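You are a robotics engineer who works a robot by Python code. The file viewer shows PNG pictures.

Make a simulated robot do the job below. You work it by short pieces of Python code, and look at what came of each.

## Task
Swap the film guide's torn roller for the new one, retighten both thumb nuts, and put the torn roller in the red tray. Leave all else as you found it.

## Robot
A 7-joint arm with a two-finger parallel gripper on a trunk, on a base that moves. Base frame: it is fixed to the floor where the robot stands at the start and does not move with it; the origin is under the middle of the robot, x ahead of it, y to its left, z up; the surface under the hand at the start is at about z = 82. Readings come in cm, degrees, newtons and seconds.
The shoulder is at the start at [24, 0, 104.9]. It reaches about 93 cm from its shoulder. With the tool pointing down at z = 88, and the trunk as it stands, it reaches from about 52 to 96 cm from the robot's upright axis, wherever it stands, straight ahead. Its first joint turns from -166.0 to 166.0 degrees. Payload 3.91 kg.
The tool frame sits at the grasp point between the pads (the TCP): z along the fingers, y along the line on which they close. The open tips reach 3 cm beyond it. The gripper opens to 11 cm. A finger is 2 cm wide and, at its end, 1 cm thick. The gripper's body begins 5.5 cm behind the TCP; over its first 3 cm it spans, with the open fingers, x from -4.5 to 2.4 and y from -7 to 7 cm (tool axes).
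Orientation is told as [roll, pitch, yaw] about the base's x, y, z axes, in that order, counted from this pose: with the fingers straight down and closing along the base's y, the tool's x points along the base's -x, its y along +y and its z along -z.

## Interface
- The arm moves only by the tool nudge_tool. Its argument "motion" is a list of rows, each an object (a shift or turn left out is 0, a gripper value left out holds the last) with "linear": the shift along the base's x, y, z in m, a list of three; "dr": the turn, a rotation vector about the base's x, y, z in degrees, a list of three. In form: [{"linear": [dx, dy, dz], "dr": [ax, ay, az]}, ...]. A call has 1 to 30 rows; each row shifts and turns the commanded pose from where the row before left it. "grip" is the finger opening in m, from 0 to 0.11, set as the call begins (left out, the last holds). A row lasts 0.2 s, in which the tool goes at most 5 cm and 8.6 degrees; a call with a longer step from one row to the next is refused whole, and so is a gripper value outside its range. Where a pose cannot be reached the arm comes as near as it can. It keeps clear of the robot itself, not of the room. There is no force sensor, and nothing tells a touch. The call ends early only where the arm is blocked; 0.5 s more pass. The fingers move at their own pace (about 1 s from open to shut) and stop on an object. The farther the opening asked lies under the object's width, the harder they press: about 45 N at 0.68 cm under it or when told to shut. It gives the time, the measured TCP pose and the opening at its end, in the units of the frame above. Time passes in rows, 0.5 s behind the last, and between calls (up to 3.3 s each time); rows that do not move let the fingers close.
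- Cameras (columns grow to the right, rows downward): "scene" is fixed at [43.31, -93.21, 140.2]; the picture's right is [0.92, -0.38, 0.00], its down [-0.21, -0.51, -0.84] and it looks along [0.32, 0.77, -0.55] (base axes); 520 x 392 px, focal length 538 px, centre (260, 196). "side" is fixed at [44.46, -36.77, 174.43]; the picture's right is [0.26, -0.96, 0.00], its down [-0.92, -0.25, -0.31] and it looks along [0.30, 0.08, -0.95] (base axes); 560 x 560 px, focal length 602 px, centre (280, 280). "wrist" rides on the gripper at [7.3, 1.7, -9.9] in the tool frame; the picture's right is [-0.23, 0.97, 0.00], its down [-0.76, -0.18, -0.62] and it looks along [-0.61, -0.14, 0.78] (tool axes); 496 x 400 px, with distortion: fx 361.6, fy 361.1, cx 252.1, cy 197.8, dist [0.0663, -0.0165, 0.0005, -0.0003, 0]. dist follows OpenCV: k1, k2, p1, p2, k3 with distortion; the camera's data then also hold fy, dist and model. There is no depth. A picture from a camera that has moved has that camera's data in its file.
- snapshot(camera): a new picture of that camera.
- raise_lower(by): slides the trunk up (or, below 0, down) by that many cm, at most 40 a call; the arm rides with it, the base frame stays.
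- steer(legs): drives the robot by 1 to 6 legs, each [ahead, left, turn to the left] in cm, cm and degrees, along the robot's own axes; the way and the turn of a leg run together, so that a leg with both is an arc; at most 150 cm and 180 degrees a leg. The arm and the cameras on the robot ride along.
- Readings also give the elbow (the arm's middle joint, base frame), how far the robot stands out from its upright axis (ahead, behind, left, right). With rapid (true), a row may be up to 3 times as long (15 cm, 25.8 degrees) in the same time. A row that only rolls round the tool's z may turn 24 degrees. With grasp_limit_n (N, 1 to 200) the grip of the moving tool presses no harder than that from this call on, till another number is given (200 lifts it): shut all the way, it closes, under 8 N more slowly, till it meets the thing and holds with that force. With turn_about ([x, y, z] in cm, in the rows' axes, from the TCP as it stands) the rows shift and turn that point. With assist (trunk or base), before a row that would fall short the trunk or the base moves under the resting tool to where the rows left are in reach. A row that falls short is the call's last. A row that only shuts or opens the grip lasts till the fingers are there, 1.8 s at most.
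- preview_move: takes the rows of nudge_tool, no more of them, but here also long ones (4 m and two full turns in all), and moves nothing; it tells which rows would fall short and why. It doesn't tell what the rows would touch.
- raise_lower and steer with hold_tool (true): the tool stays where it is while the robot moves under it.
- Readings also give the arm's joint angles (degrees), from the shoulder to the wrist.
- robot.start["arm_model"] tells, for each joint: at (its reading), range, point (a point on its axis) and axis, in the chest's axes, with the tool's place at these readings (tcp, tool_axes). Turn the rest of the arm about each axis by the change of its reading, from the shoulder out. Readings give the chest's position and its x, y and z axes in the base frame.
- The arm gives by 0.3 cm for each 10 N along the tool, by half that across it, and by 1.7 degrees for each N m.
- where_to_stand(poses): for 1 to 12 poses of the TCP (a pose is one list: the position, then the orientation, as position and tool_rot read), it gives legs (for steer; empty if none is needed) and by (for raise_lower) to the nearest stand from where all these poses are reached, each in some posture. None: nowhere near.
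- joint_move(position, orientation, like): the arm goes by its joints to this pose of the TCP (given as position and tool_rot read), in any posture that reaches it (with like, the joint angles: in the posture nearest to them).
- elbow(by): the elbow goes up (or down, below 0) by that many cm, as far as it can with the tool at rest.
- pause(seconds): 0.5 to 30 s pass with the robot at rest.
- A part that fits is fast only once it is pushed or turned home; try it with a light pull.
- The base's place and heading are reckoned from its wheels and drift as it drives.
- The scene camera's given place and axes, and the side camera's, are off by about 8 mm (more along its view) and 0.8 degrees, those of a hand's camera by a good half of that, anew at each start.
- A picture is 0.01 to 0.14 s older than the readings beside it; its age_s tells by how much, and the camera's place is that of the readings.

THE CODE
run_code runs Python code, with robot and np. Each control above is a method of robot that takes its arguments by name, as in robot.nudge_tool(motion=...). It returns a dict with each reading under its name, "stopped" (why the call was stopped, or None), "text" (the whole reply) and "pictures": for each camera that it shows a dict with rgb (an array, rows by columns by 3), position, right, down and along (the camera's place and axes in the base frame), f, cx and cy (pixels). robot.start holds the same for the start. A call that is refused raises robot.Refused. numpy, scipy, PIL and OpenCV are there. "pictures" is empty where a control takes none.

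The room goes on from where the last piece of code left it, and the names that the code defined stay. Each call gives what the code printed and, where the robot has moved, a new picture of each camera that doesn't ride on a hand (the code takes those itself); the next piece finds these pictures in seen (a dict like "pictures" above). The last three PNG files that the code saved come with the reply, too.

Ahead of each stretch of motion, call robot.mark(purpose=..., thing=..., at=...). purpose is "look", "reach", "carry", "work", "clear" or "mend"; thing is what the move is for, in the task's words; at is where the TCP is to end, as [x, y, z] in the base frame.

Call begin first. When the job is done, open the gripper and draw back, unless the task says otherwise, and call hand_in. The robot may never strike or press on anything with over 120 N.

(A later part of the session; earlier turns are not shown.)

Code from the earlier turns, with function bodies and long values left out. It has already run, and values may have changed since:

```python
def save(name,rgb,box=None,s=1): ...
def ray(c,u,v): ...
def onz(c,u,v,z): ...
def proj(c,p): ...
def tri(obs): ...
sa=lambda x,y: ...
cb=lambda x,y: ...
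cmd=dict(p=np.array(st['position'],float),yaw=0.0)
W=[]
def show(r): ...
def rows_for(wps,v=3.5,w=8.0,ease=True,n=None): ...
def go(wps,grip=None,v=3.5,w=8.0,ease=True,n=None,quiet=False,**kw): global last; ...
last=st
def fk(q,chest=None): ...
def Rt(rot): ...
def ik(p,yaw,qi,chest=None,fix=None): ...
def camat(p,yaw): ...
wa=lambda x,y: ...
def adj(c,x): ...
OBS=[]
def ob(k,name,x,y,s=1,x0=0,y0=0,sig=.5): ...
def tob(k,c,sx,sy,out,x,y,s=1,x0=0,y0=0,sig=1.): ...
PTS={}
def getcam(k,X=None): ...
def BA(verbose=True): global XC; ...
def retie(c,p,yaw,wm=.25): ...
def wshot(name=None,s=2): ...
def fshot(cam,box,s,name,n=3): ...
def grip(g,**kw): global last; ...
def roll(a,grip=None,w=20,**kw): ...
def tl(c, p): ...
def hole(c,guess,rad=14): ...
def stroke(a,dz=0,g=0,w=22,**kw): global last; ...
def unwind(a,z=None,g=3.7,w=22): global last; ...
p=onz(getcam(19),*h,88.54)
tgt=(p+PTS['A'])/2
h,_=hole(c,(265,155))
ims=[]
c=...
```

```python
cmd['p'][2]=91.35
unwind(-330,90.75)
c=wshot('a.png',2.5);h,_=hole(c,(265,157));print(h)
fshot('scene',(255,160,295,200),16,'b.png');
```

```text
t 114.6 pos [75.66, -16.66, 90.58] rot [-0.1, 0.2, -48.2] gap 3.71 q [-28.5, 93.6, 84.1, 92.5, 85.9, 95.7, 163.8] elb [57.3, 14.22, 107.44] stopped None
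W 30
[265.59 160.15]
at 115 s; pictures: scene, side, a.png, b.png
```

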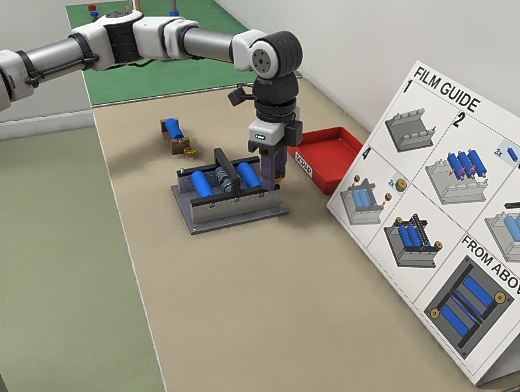

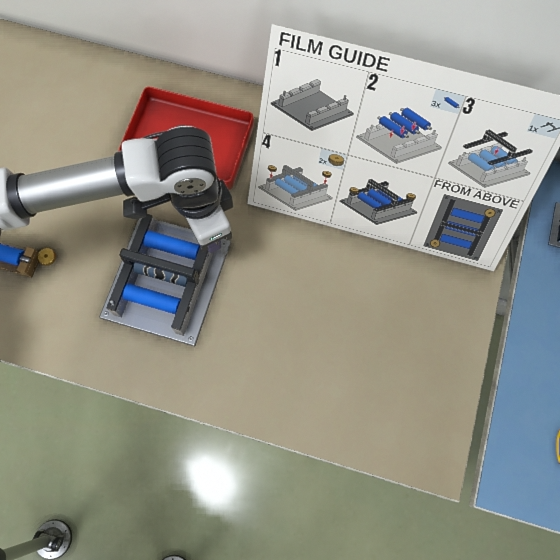

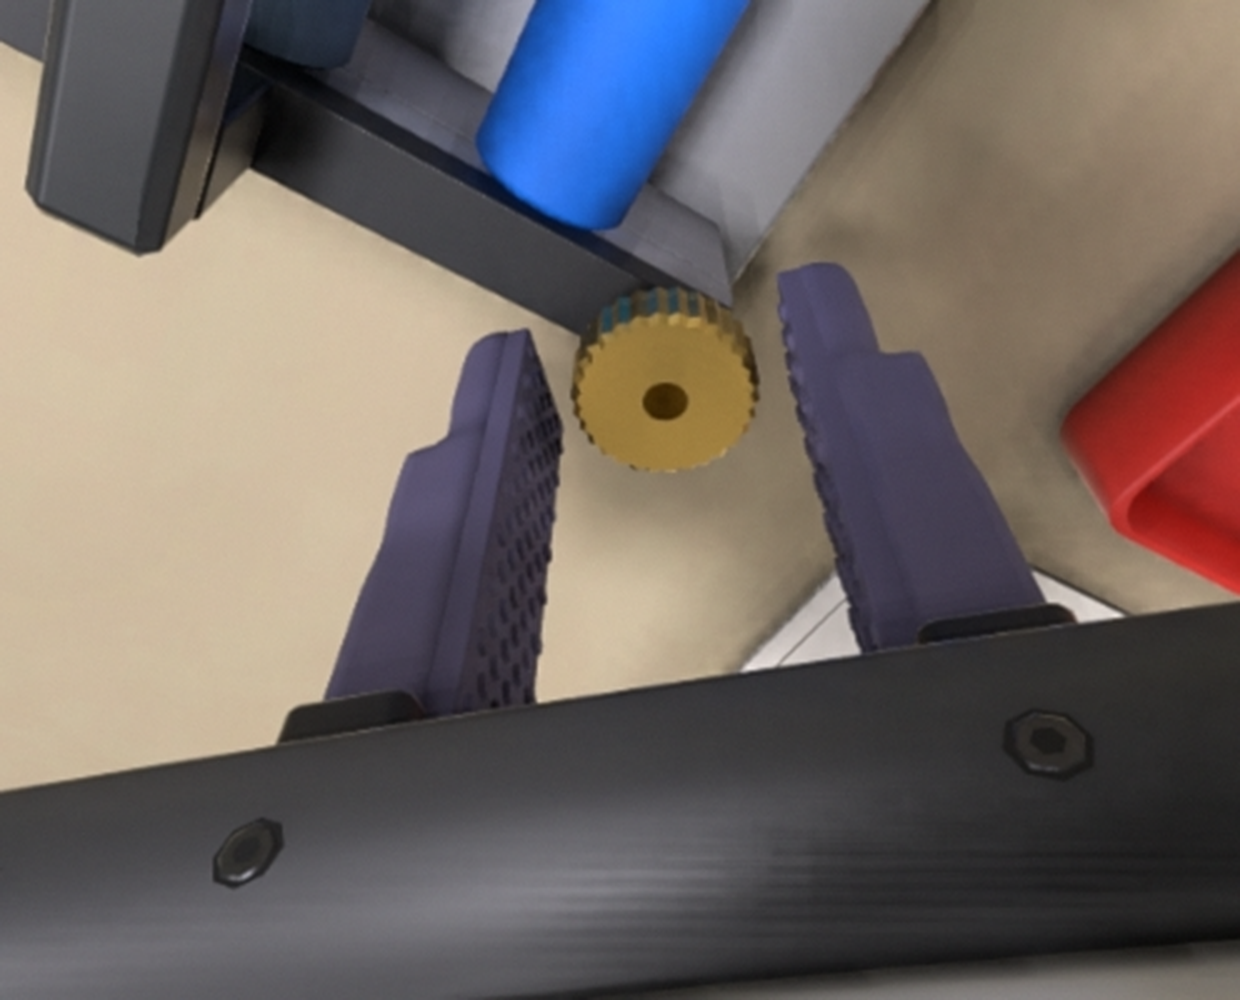

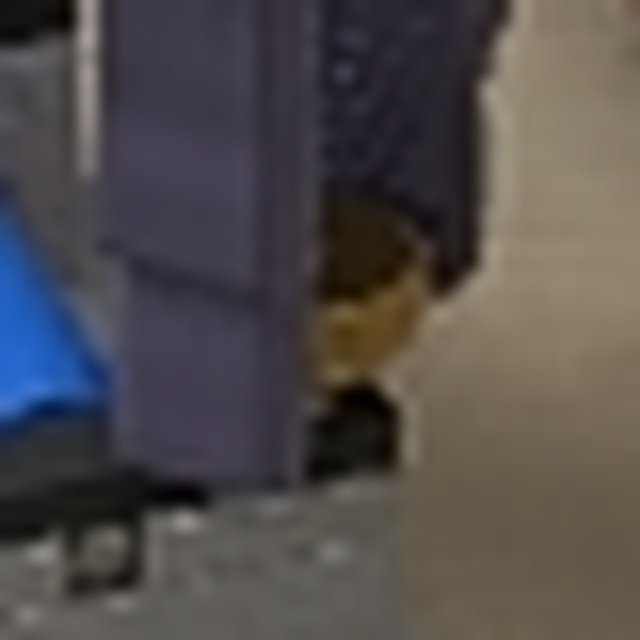

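```python
cmd['p'][2]=90.62
grip(0,grasp_limit_n=15)
go([(*(cmd['p']+[0,0,.4]),cmd['yaw']+330)],w=22)
c=wshot('a.png',2.5);print(hole(c,(265,160)),cmd)
fshot('scene',(255,160,295,200),16,'b.png');
```

```text
t 115.9 pos [75.66, -16.65, 90.57] rot [-0.3, 0.1, -47.9] gap 2.63 q [-28.5, 93.7, 84.1, 92.5, 85.9, 95.7, 163.3] elb [57.3, 14.22, 107.44] stopped None
t 119.7 pos [75.69, -16.79, 91.02] rot [0.1, 0.0, -77.8] gap 2.62 q [-28.7, 104.4, 93.7, 92.6, 75.9, 85.7, -165.0] elb [56.34, 13.75, 113.26] stopped None
W 31
(array([265.58, 160.52]), np.float64(201.01373814478308)) {'p': array([ 75.84, -16.82,  91.02]), 'yaw': 282.0}
at 120 s; pictures: scene, side, a.png, b.png
```

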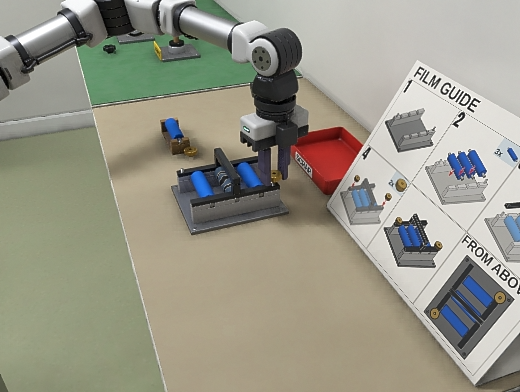

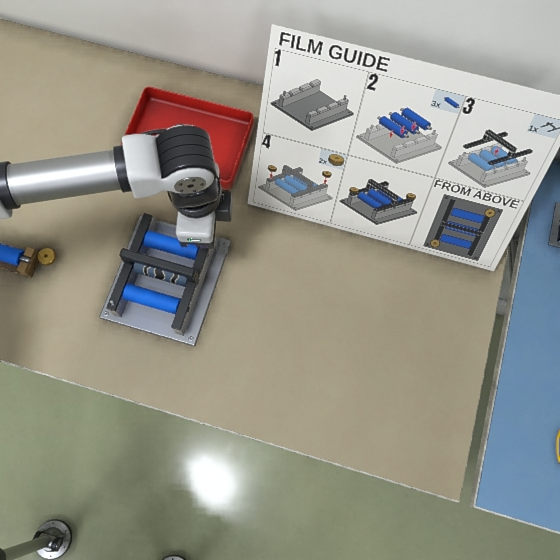

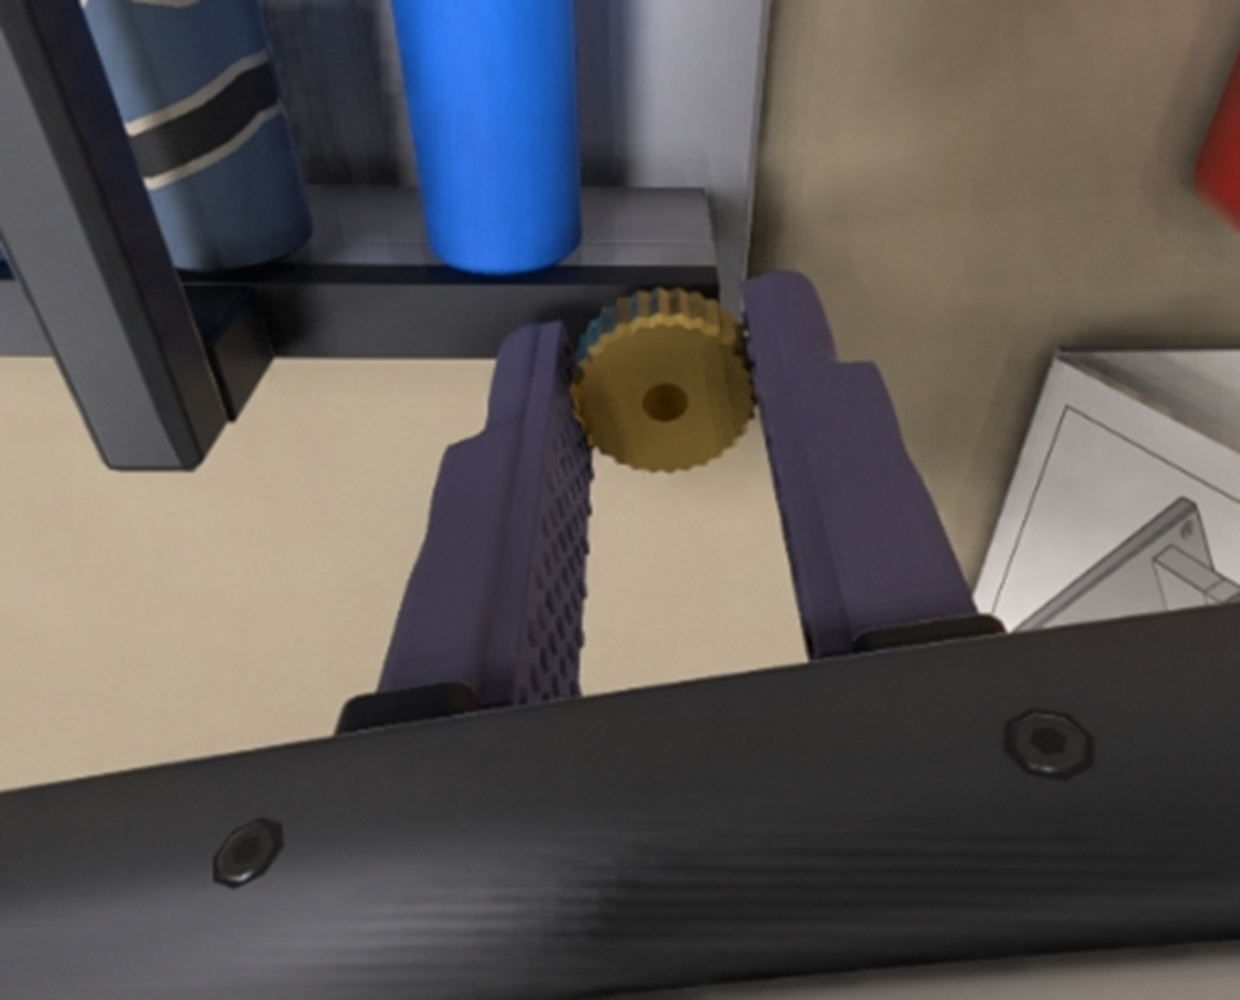

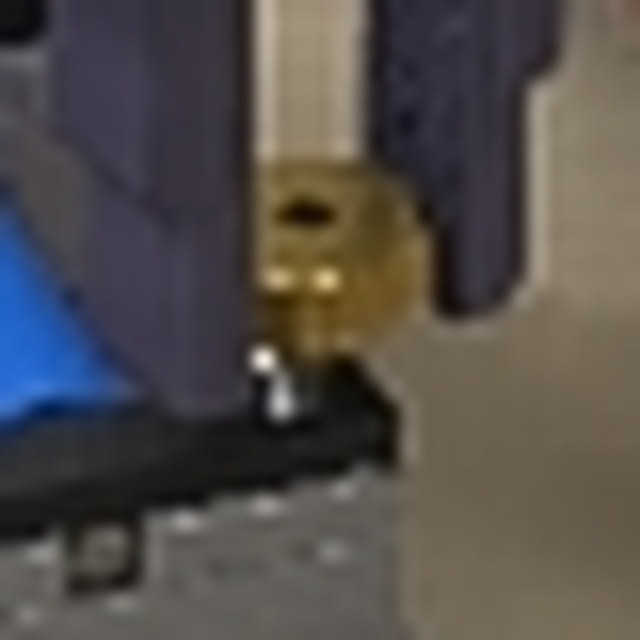

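```python
ASTUD=dict(p=cmd['p'].copy(),yaw=cmd['yaw'],meas=np.array(last['position']),w=31)
robot.mark(purpose='carry',thing='far thumb nut',at=[75.5,-24.5,85.2])
go([(*(cmd['p']+[0,0,1.8]),cmd['yaw'])],v=.6)
c=wshot('a.png',2.5);print(hole(c,(265,160)),cmd)
fshot('scene',(255,150,295,200),18,'b.png');
```

```text
t 120.9 pos [75.79, -16.85, 92.85] rot [0.0, 0.0, -78.1] gap 2.62 q [-28.8, 105.6, 92.5, 92.0, 74.6, 87.0, -164.4] elb [55.98, 13.62, 114.16] stopped None
W 32
(array([265.6 , 160.45]), np.float64(204.8467314273958)) {'p': array([ 75.84, -16.82,  92.82]), 'yaw': 282.0}
at 121 s; pictures: scene, side, a.png, b.png
```

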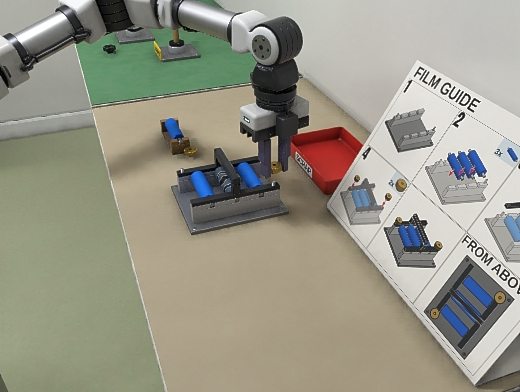

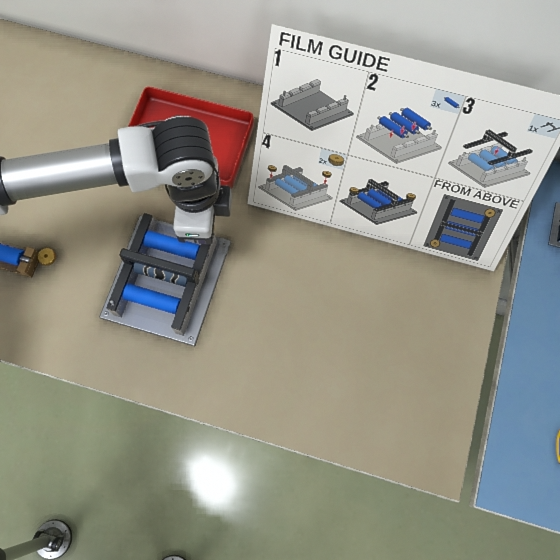

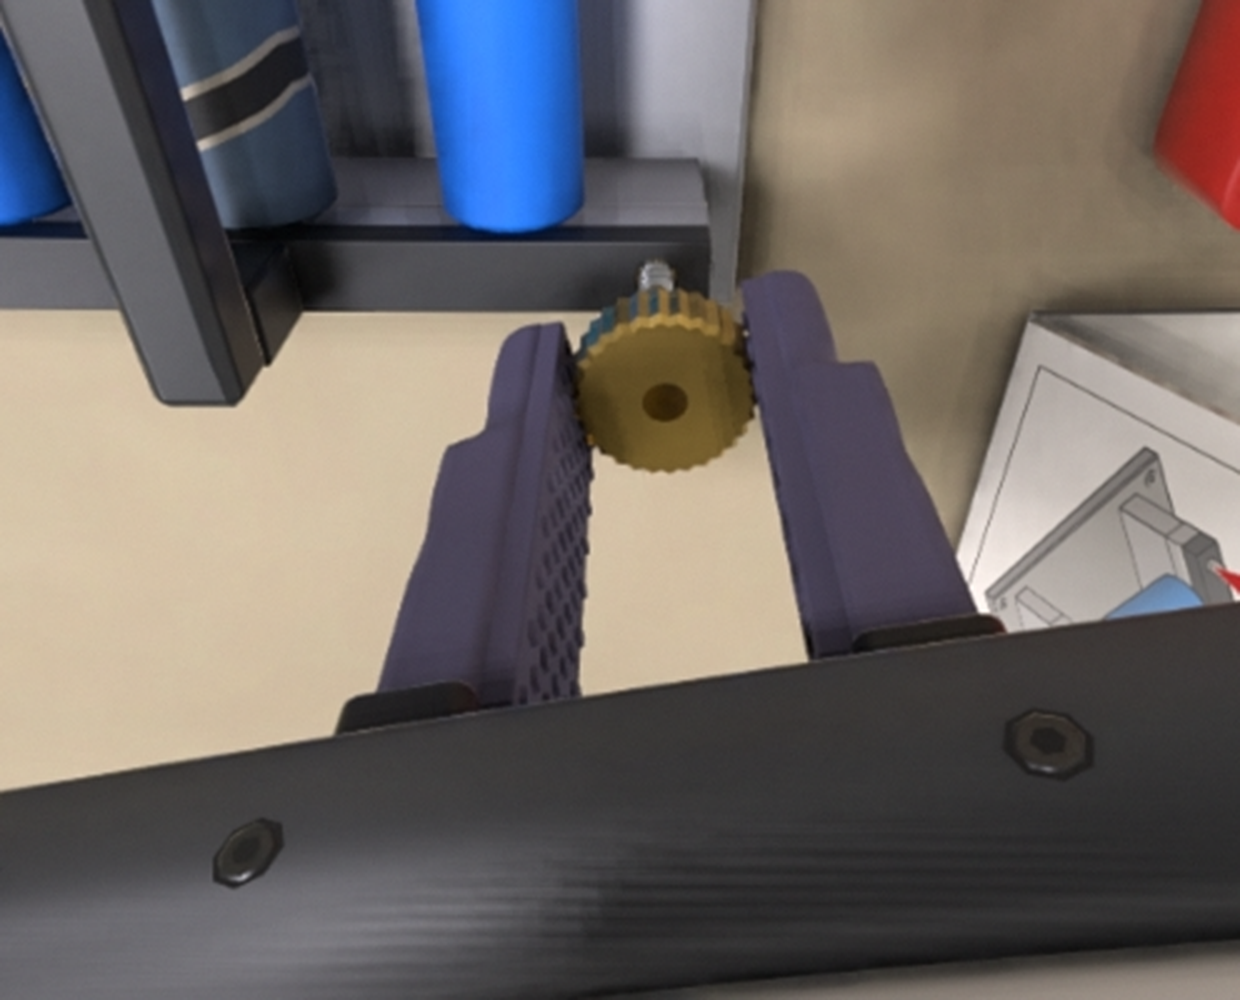

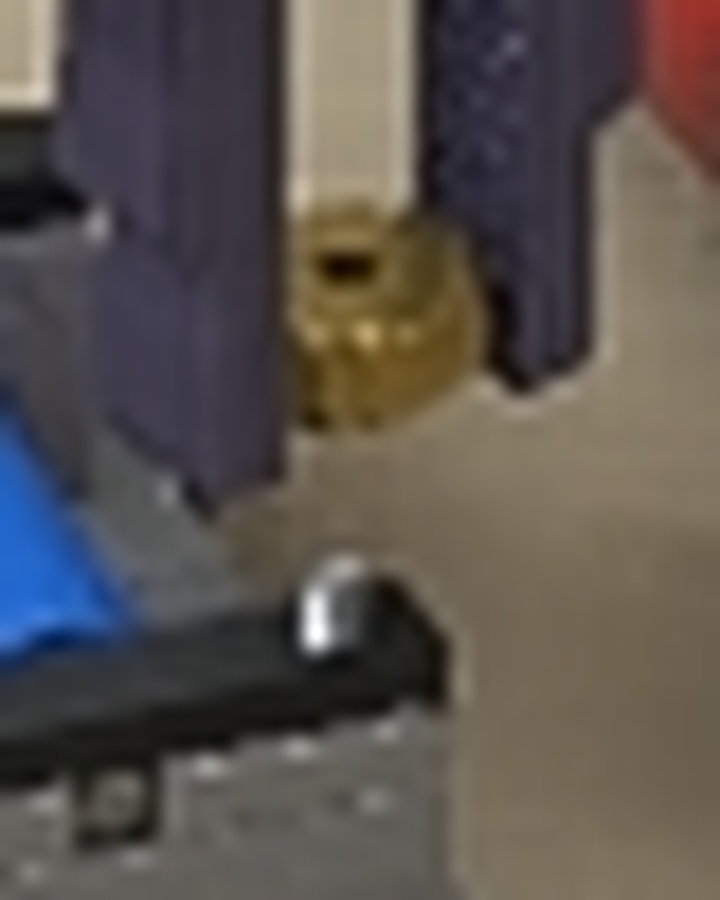

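```python
go([(75.5,-20.5,92.6,282),(74.8,-24,90,282),(74.5,-25,87.5,282),(74.5,-25,85.8,282)],v=1.6)
c=wshot('a.png',2.5);print(hole(c,(265,160)),cmd)
fshot('scene',(262,190,312,245),18,'b.png');
```

```text
t 123.2 pos [74.41, -24.95, 85.76] rot [0.0, 0.0, -78.1] gap 2.62 q [-17.6, 100.0, 98.1, 89.1, 79.8, 82.2, -172.0] elb [58.88, 7.28, 110.71] stopped None
W 33
(array([265.38, 160.64]), np.float64(204.57880060080544)) {'p': array([ 74.5, -25. ,  85.8]), 'yaw': 282.0}
at 123 s; pictures: scene, side, a.png, b.png
```

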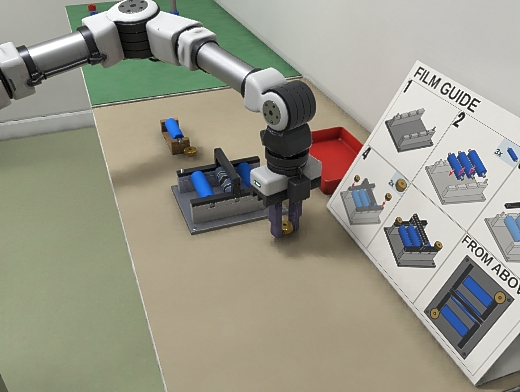

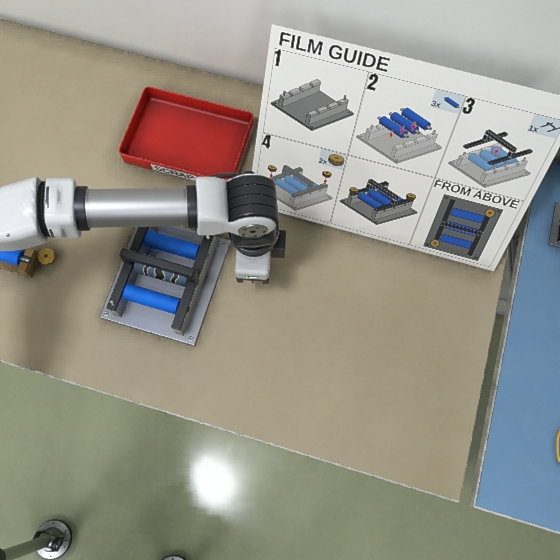

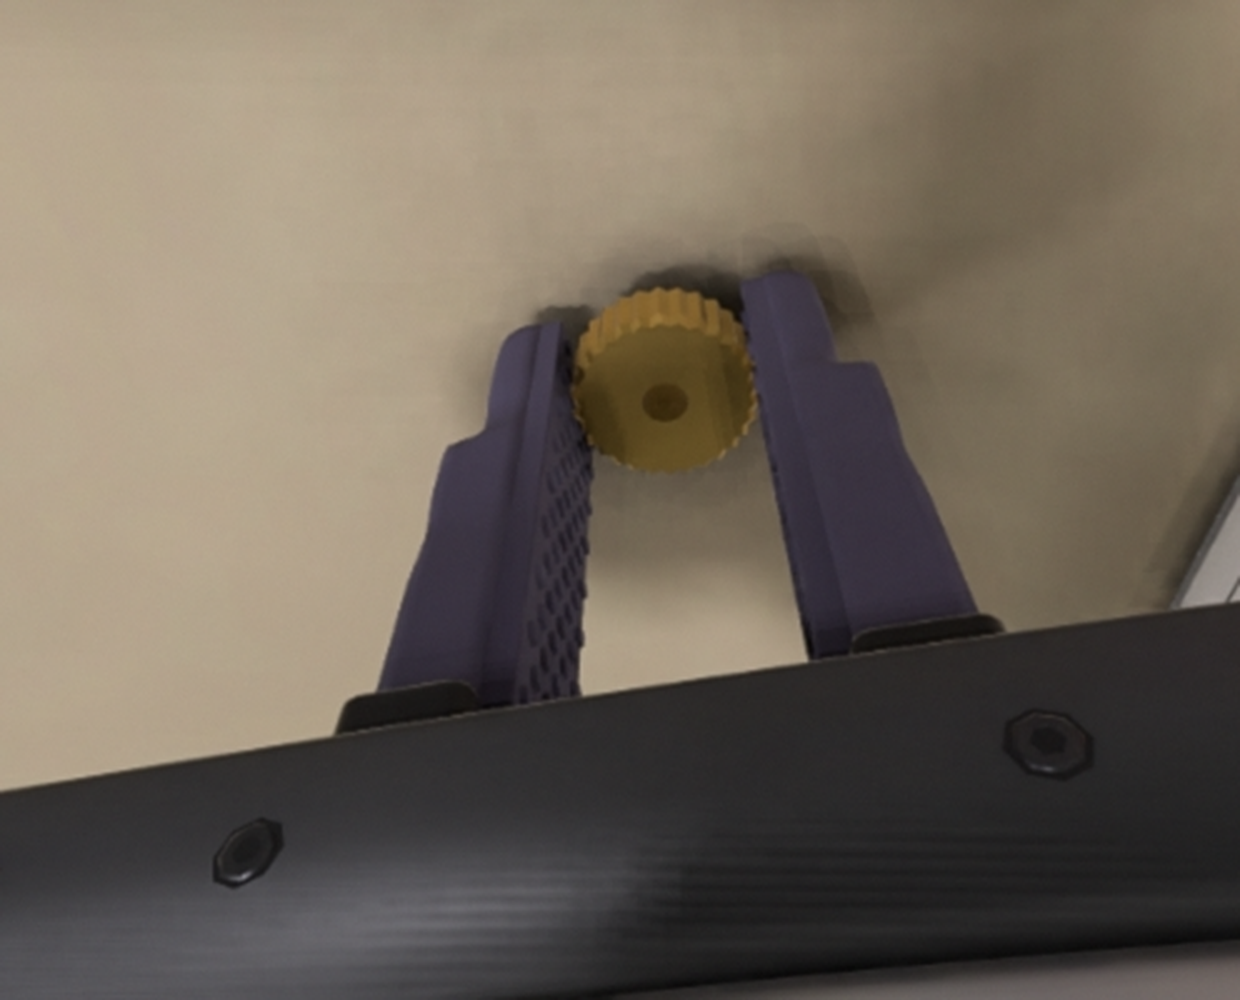

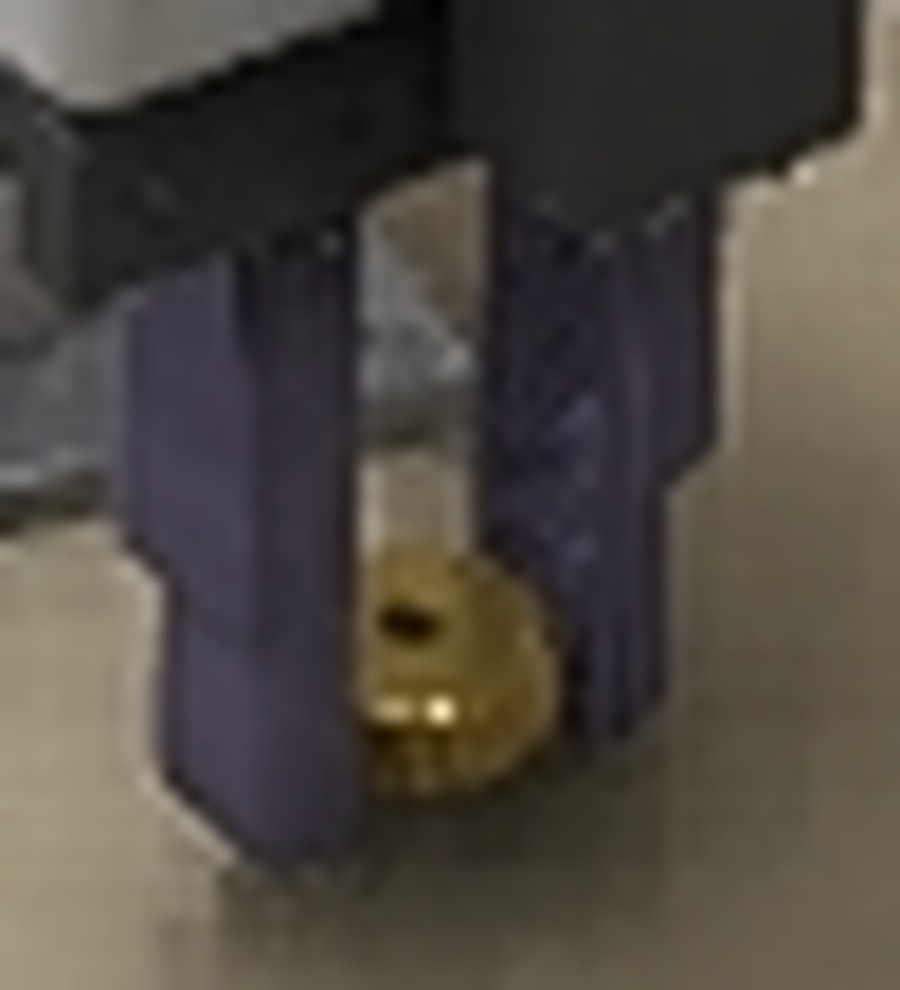

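```python
go([(74.5,-25,85.0,281)],n=4)
c=wshot('a.png',2.5);print(hole(c,(265,160)),cmd)
fshot('scene',(262,190,312,245),18,'b.png');
```

```text
t 124.4 pos [74.32, -24.81, 85.07] rot [0.1, -0.1, -79.1] gap 2.62 q [-17.7, 99.5, 98.6, 89.2, 80.4, 81.6, -171.0] elb [58.84, 7.54, 110.44] stopped None
W 34
(array([265.38, 160.67]), np.float64(206.0560619305638)) {'p': array([ 74.5, -25. ,  85. ]), 'yaw': 281.0}
at 124 s; pictures: scene, side, a.png, b.png
```

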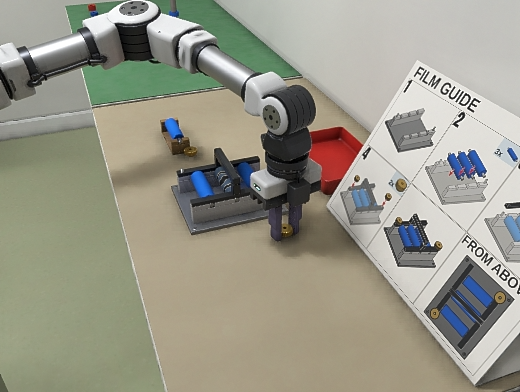

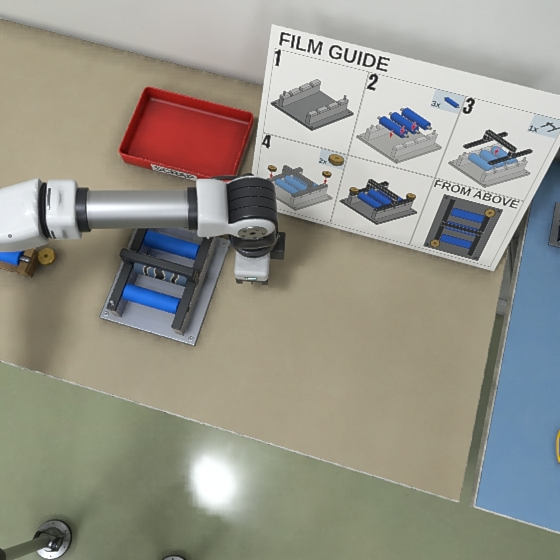

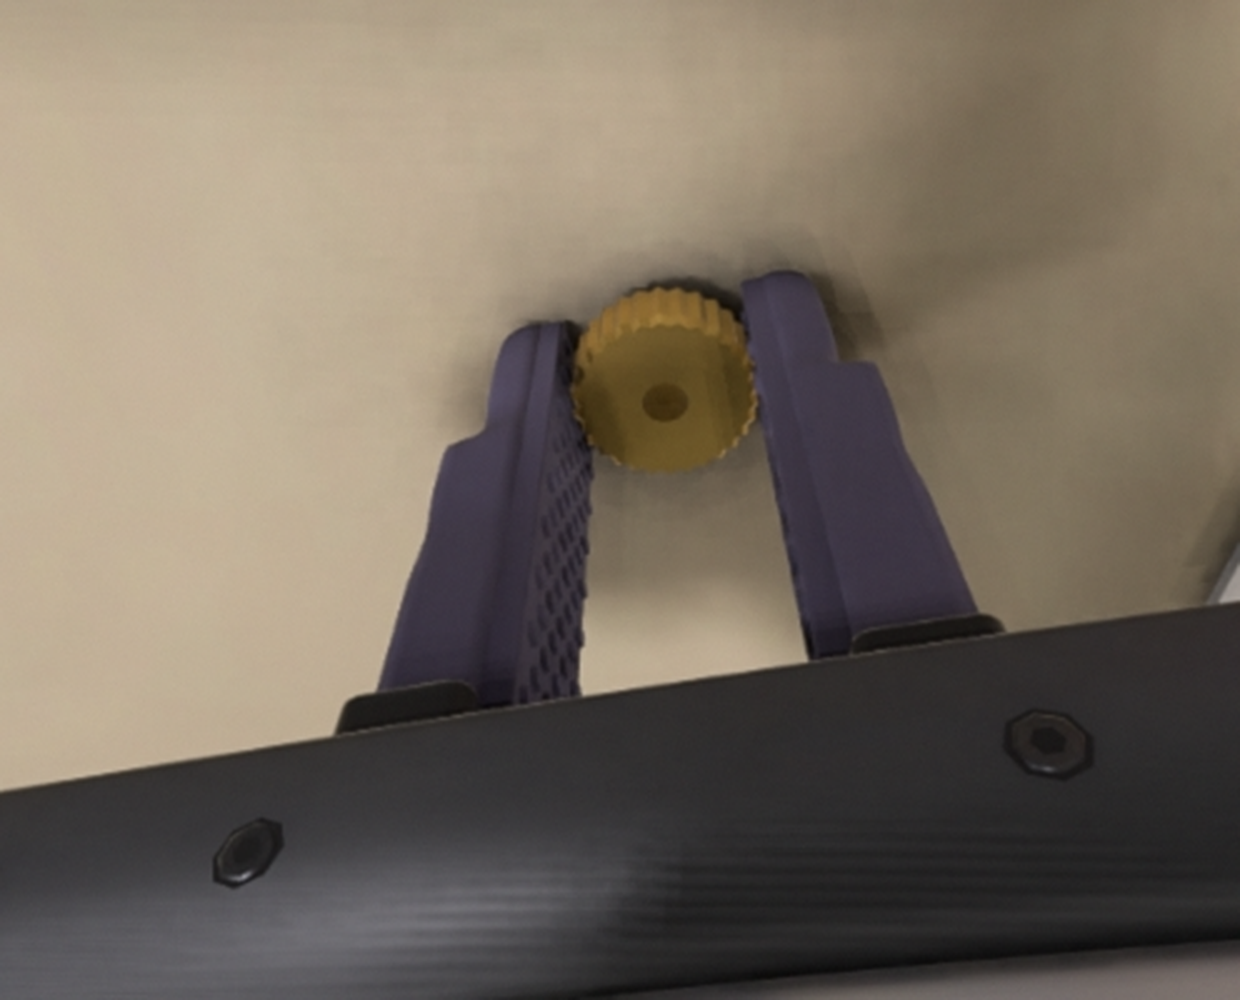

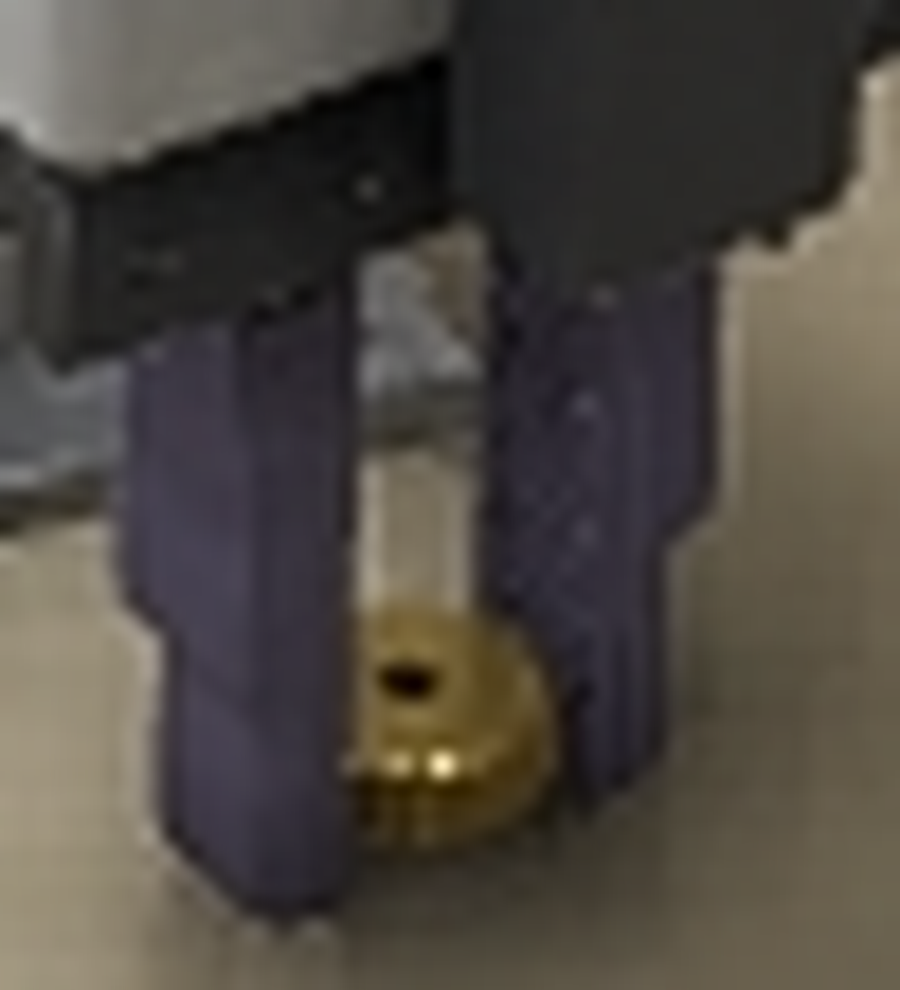

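```python
NUTA=dict(p=np.array([74.4,-24.88,85.1]),yaw=281)
robot.mark(purpose='clear',thing='far thumb nut',at=[74.4,-24.9,89])
grip(4.4)
c=wshot();print(hole(c,(265,160)))
cmd['p']=np.array([74.42,-24.92,85.03])
GC=(PTS['A']+PTS['B'])/2;print(GC)
robot.mark(purpose='reach',thing='clamp frame handle',at=[68.75,-11.45,91.8])
go([(74.42,-24.92,88.5,281),(72.5,-20.5,95,276),(GC[0],GC[1],96.5,268.75)],v=3)
c=wshot('a.png',2.5)
fshot('scene',(160,120,310,250),7,'b.png');
```

```text
t 125.1 pos [74.31, -24.82, 85.07] rot [0.1, -0.1, -79.1] gap 4.42 q [-17.7, 99.5, 98.6, 89.2, 80.4, 81.7, -171.0] elb [58.84, 7.54, 110.44] stopped None
W 35
(array([265.7, 159.9]), np.float64(205.03357759531121))
[ 68.75 -11.45  88.49]
t 127.4 pos [68.79, -11.45, 96.43] rot [-0.1, 0.0, -91.0] gap 4.42 q [-42.3, 107.2, 84.2, 108.5, 71.7, 89.8, -156.1] elb [51.74, 20.77, 115.89] stopped None
W 36
at 127 s; pictures: scene, side, a.png, b.png
```

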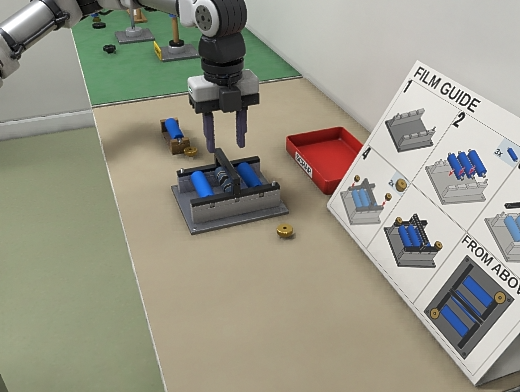

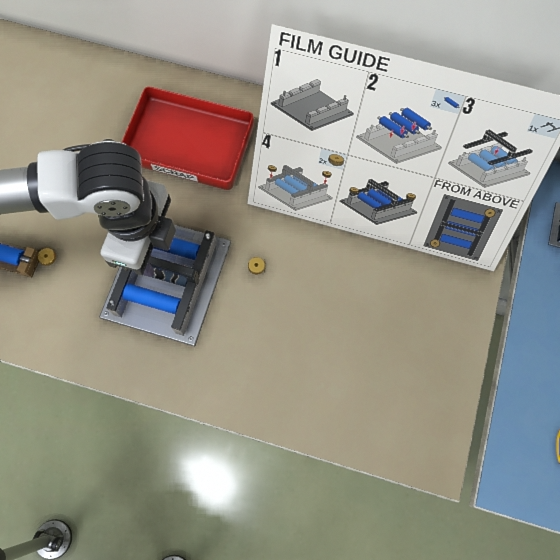

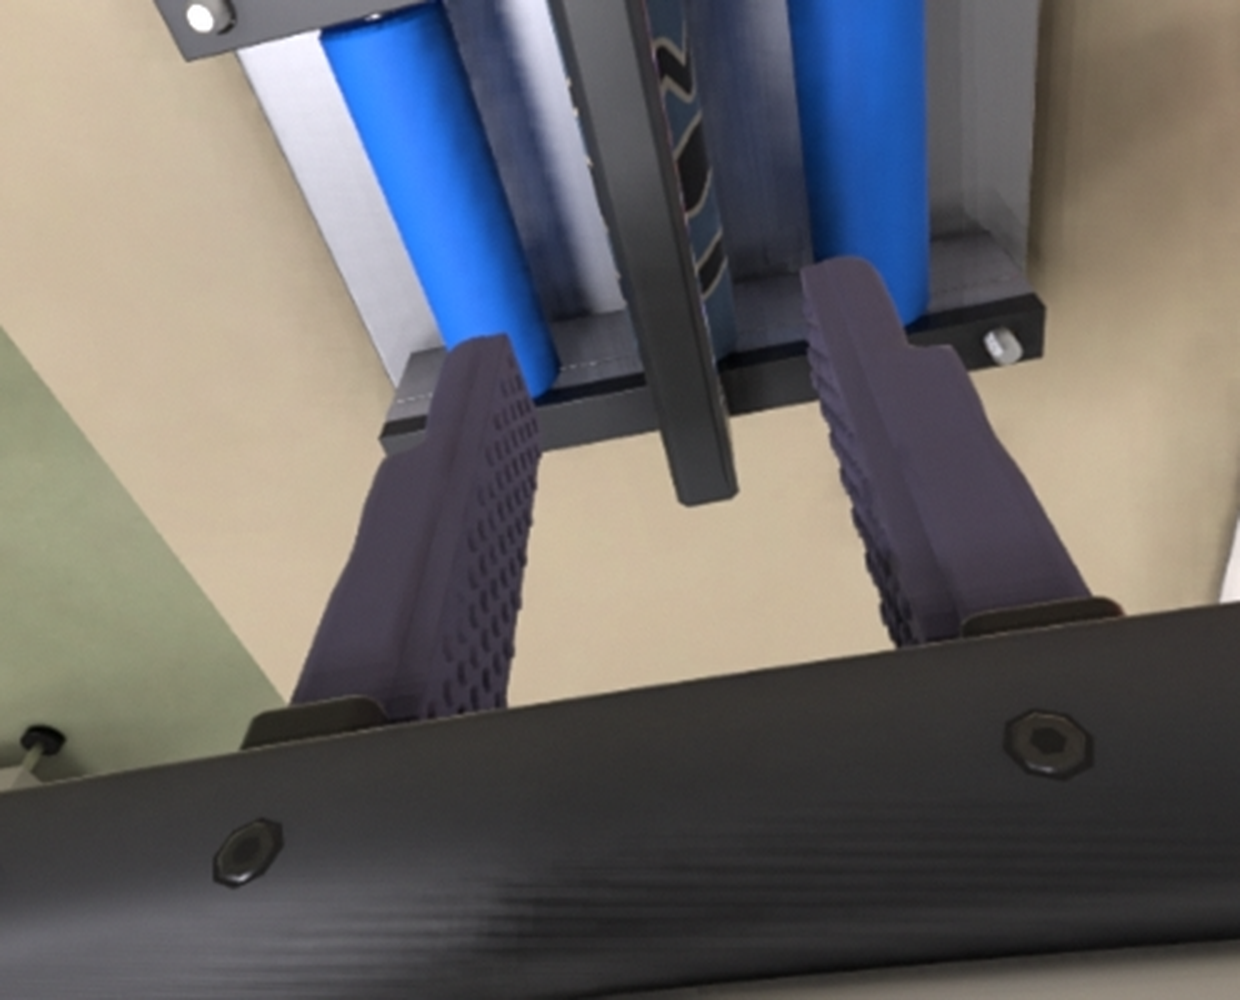

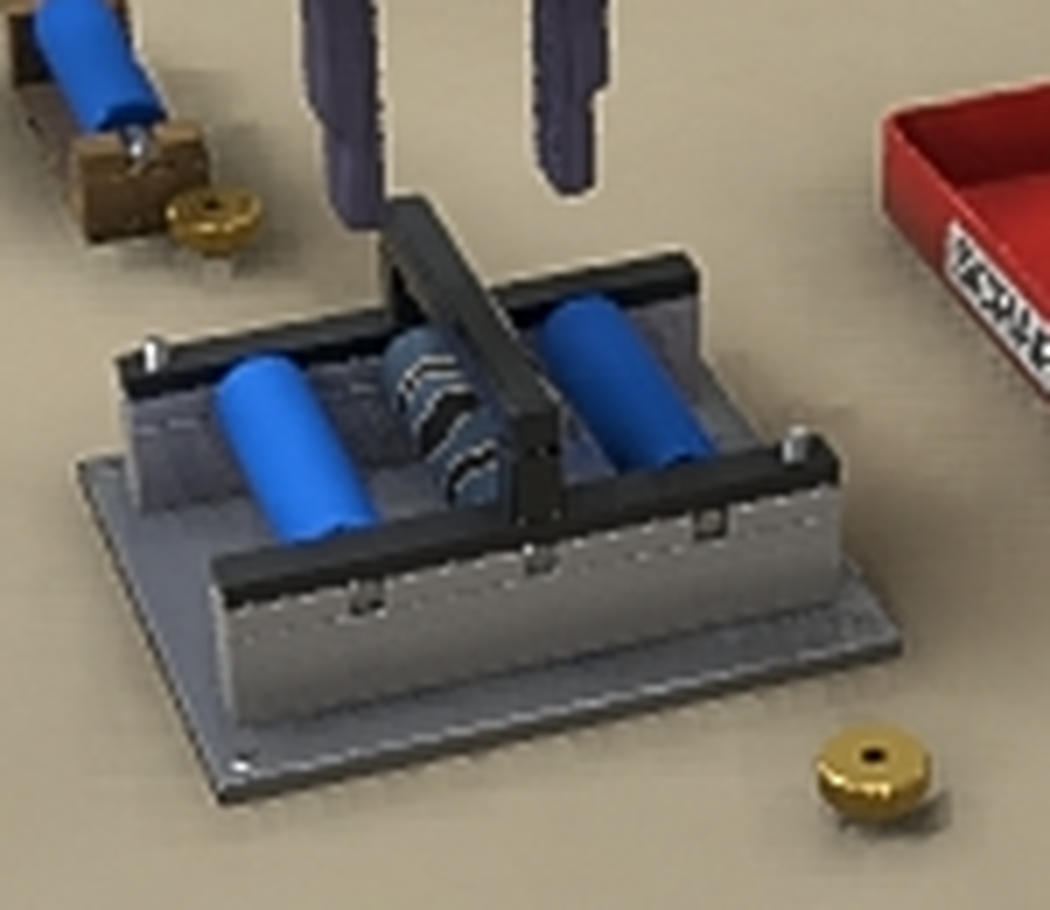

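```python
s=2.5
print(tri([(getcam(36),707/s-.5,502/s-.5),(getcam(19),236/s-.5,126/s-.5),(getcam(20),80/s-.5,241/s-.5),(getcam(32),199/s-.5,404/s-.5),(getcam('scene'),160+535/7-.5,120+411/7-.5)]))
cc=getcam(36)
for z in (90.6,91.0):
    print(z,[onz(cc,x/s-.5,y/s-.5,z) for x,y in [(563,0),(627,0),(686,503),(727,499)]])
print('studs',onz(cc,200/s-.5,18/s-.5,87.75),onz(cc,1008/s-.5,352/s-.5,87.75))
print('rail',[onz(cc,x/s-.5,y/s-.5,87.05) for x,y in [(188,60),(1043,357),(1044,307),(379,437),(545,451),(812,402)]])
ob('scene','nA',873,755,7,160,120,.4)
fshot('side',(235,245,280,290),20,'b.png');
save('a.png',W[36]['rgb'],(50,0,440,220),3.2)
```

```text
(array([ 68.6 , -17.27,  90.24]), [0.16, 0.07, 0.07, 0.04, 0.03])
90.6 [array([68.36, -6.84, 90.6 ]), array([69.29, -7.07, 90.6 ]), array([ 68.08, -16.75,  90.6 ]), array([ 68.97, -16.86,  90.6 ])]
91.0 [array([68.41, -6.78, 91.  ]), array([69.31, -7.01, 91.  ]), array([ 68.14, -16.43,  91.  ]), array([ 69.  , -16.54,  91.  ])]
studs [61.68 -6.02 87.75] [ 75.67 -16.53  87.75]
rail [array([60.75, -6.66, 87.05]), array([ 76.66, -17.34,  87.05]), array([ 76.64, -16.01,  87.05]), array([ 60.53, -15.58,  87.05]), array([ 64.47, -17.03,  87.05]), array([ 71.3 , -17.23,  87.05])]
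at 127 s; pictures: b.png, a.png
```

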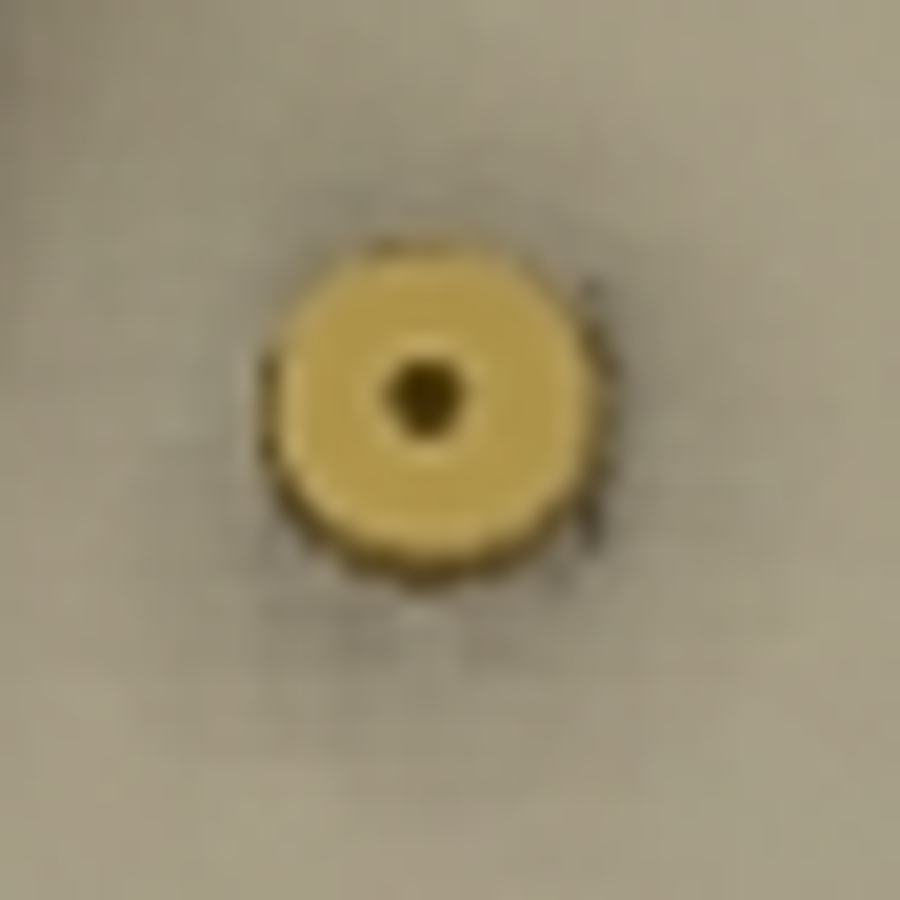

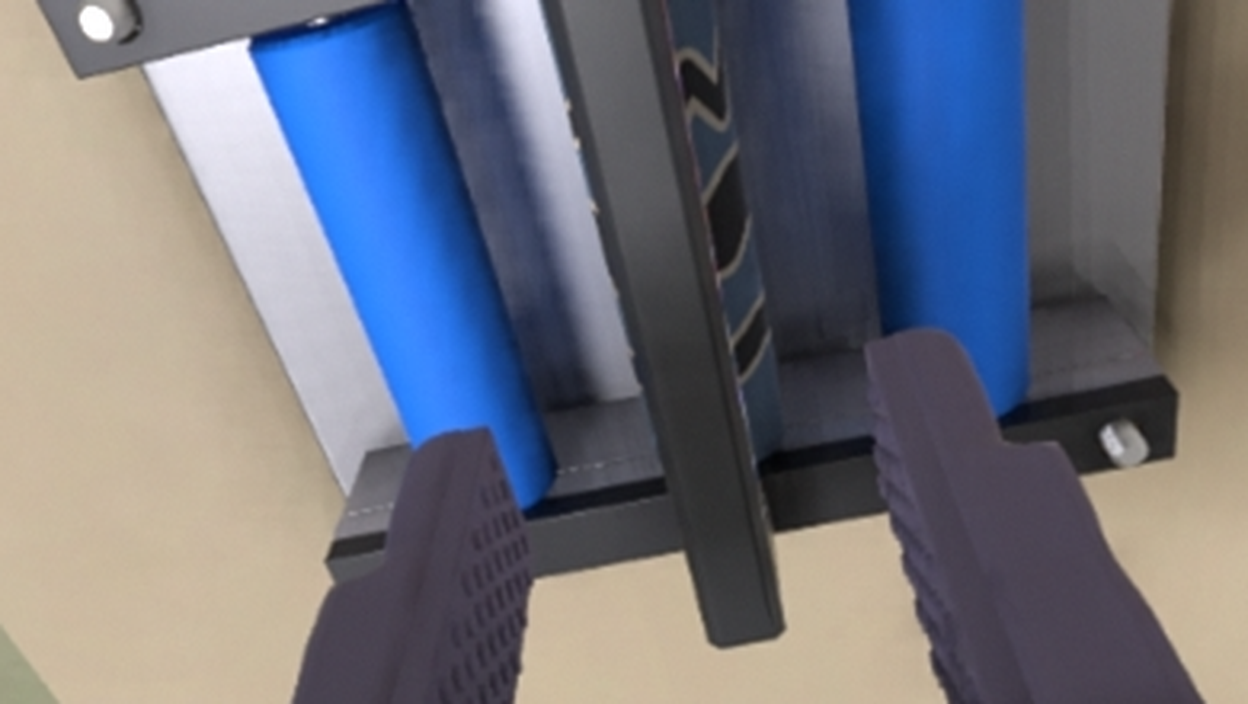

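```python
ob('side','nA',427,398,20,235,245,.4)
go([(68.7,-11.42,91.0,268.5)],grip=3.6,v=2)
c=wshot('a.png',2.5)
grip(0,grasp_limit_n=25)
c=wshot('b.png',2.5)
FR=dict(p=cmd['p'].copy(),yaw=cmd['yaw'],meas=np.array(last['position']),w=len(W)-1)
FRs=fshot('scene',(160,120,310,250),7,'c.png');FRd=fshot('side',(90,200,250,360),7,'d.png')
robot.mark(purpose='carry',thing='clamp frame',at=[62,-34,86.7])
go([(68.7,-11.42,93.2,268.5)],v=.6)
c=wshot('b.png',2.5)
fshot('scene',(160,120,310,250),7,'c.png');
import os;os.remove('d.png')
```

```text
t 128.8 pos [68.68, -11.31, 90.99] rot [-0.2, 0.0, -91.3] gap 3.59 q [-41.9, 103.8, 89.8, 110.7, 76.8, 85.4, -157.0] elb [52.36, 20.66, 113.64] stopped None
W 37
t 130.9 pos [68.78, -11.34, 90.93] rot [-0.2, 0.0, -91.3] gap 1.4 q [-41.9, 103.9, 89.8, 110.7, 76.7, 85.4, -156.9] elb [52.53, 20.41, 113.6] stopped None
W 38
t 132.3 pos [68.57, -11.48, 93.07] rot [-0.2, 0.0, -91.3] gap 1.36 q [-42.1, 104.9, 87.2, 110.0, 74.9, 87.6, -156.6] elb [52.14, 20.54, 114.71] stopped None
W 39
at 132 s; pictures: scene, side, a.png, b.png, c.png
```

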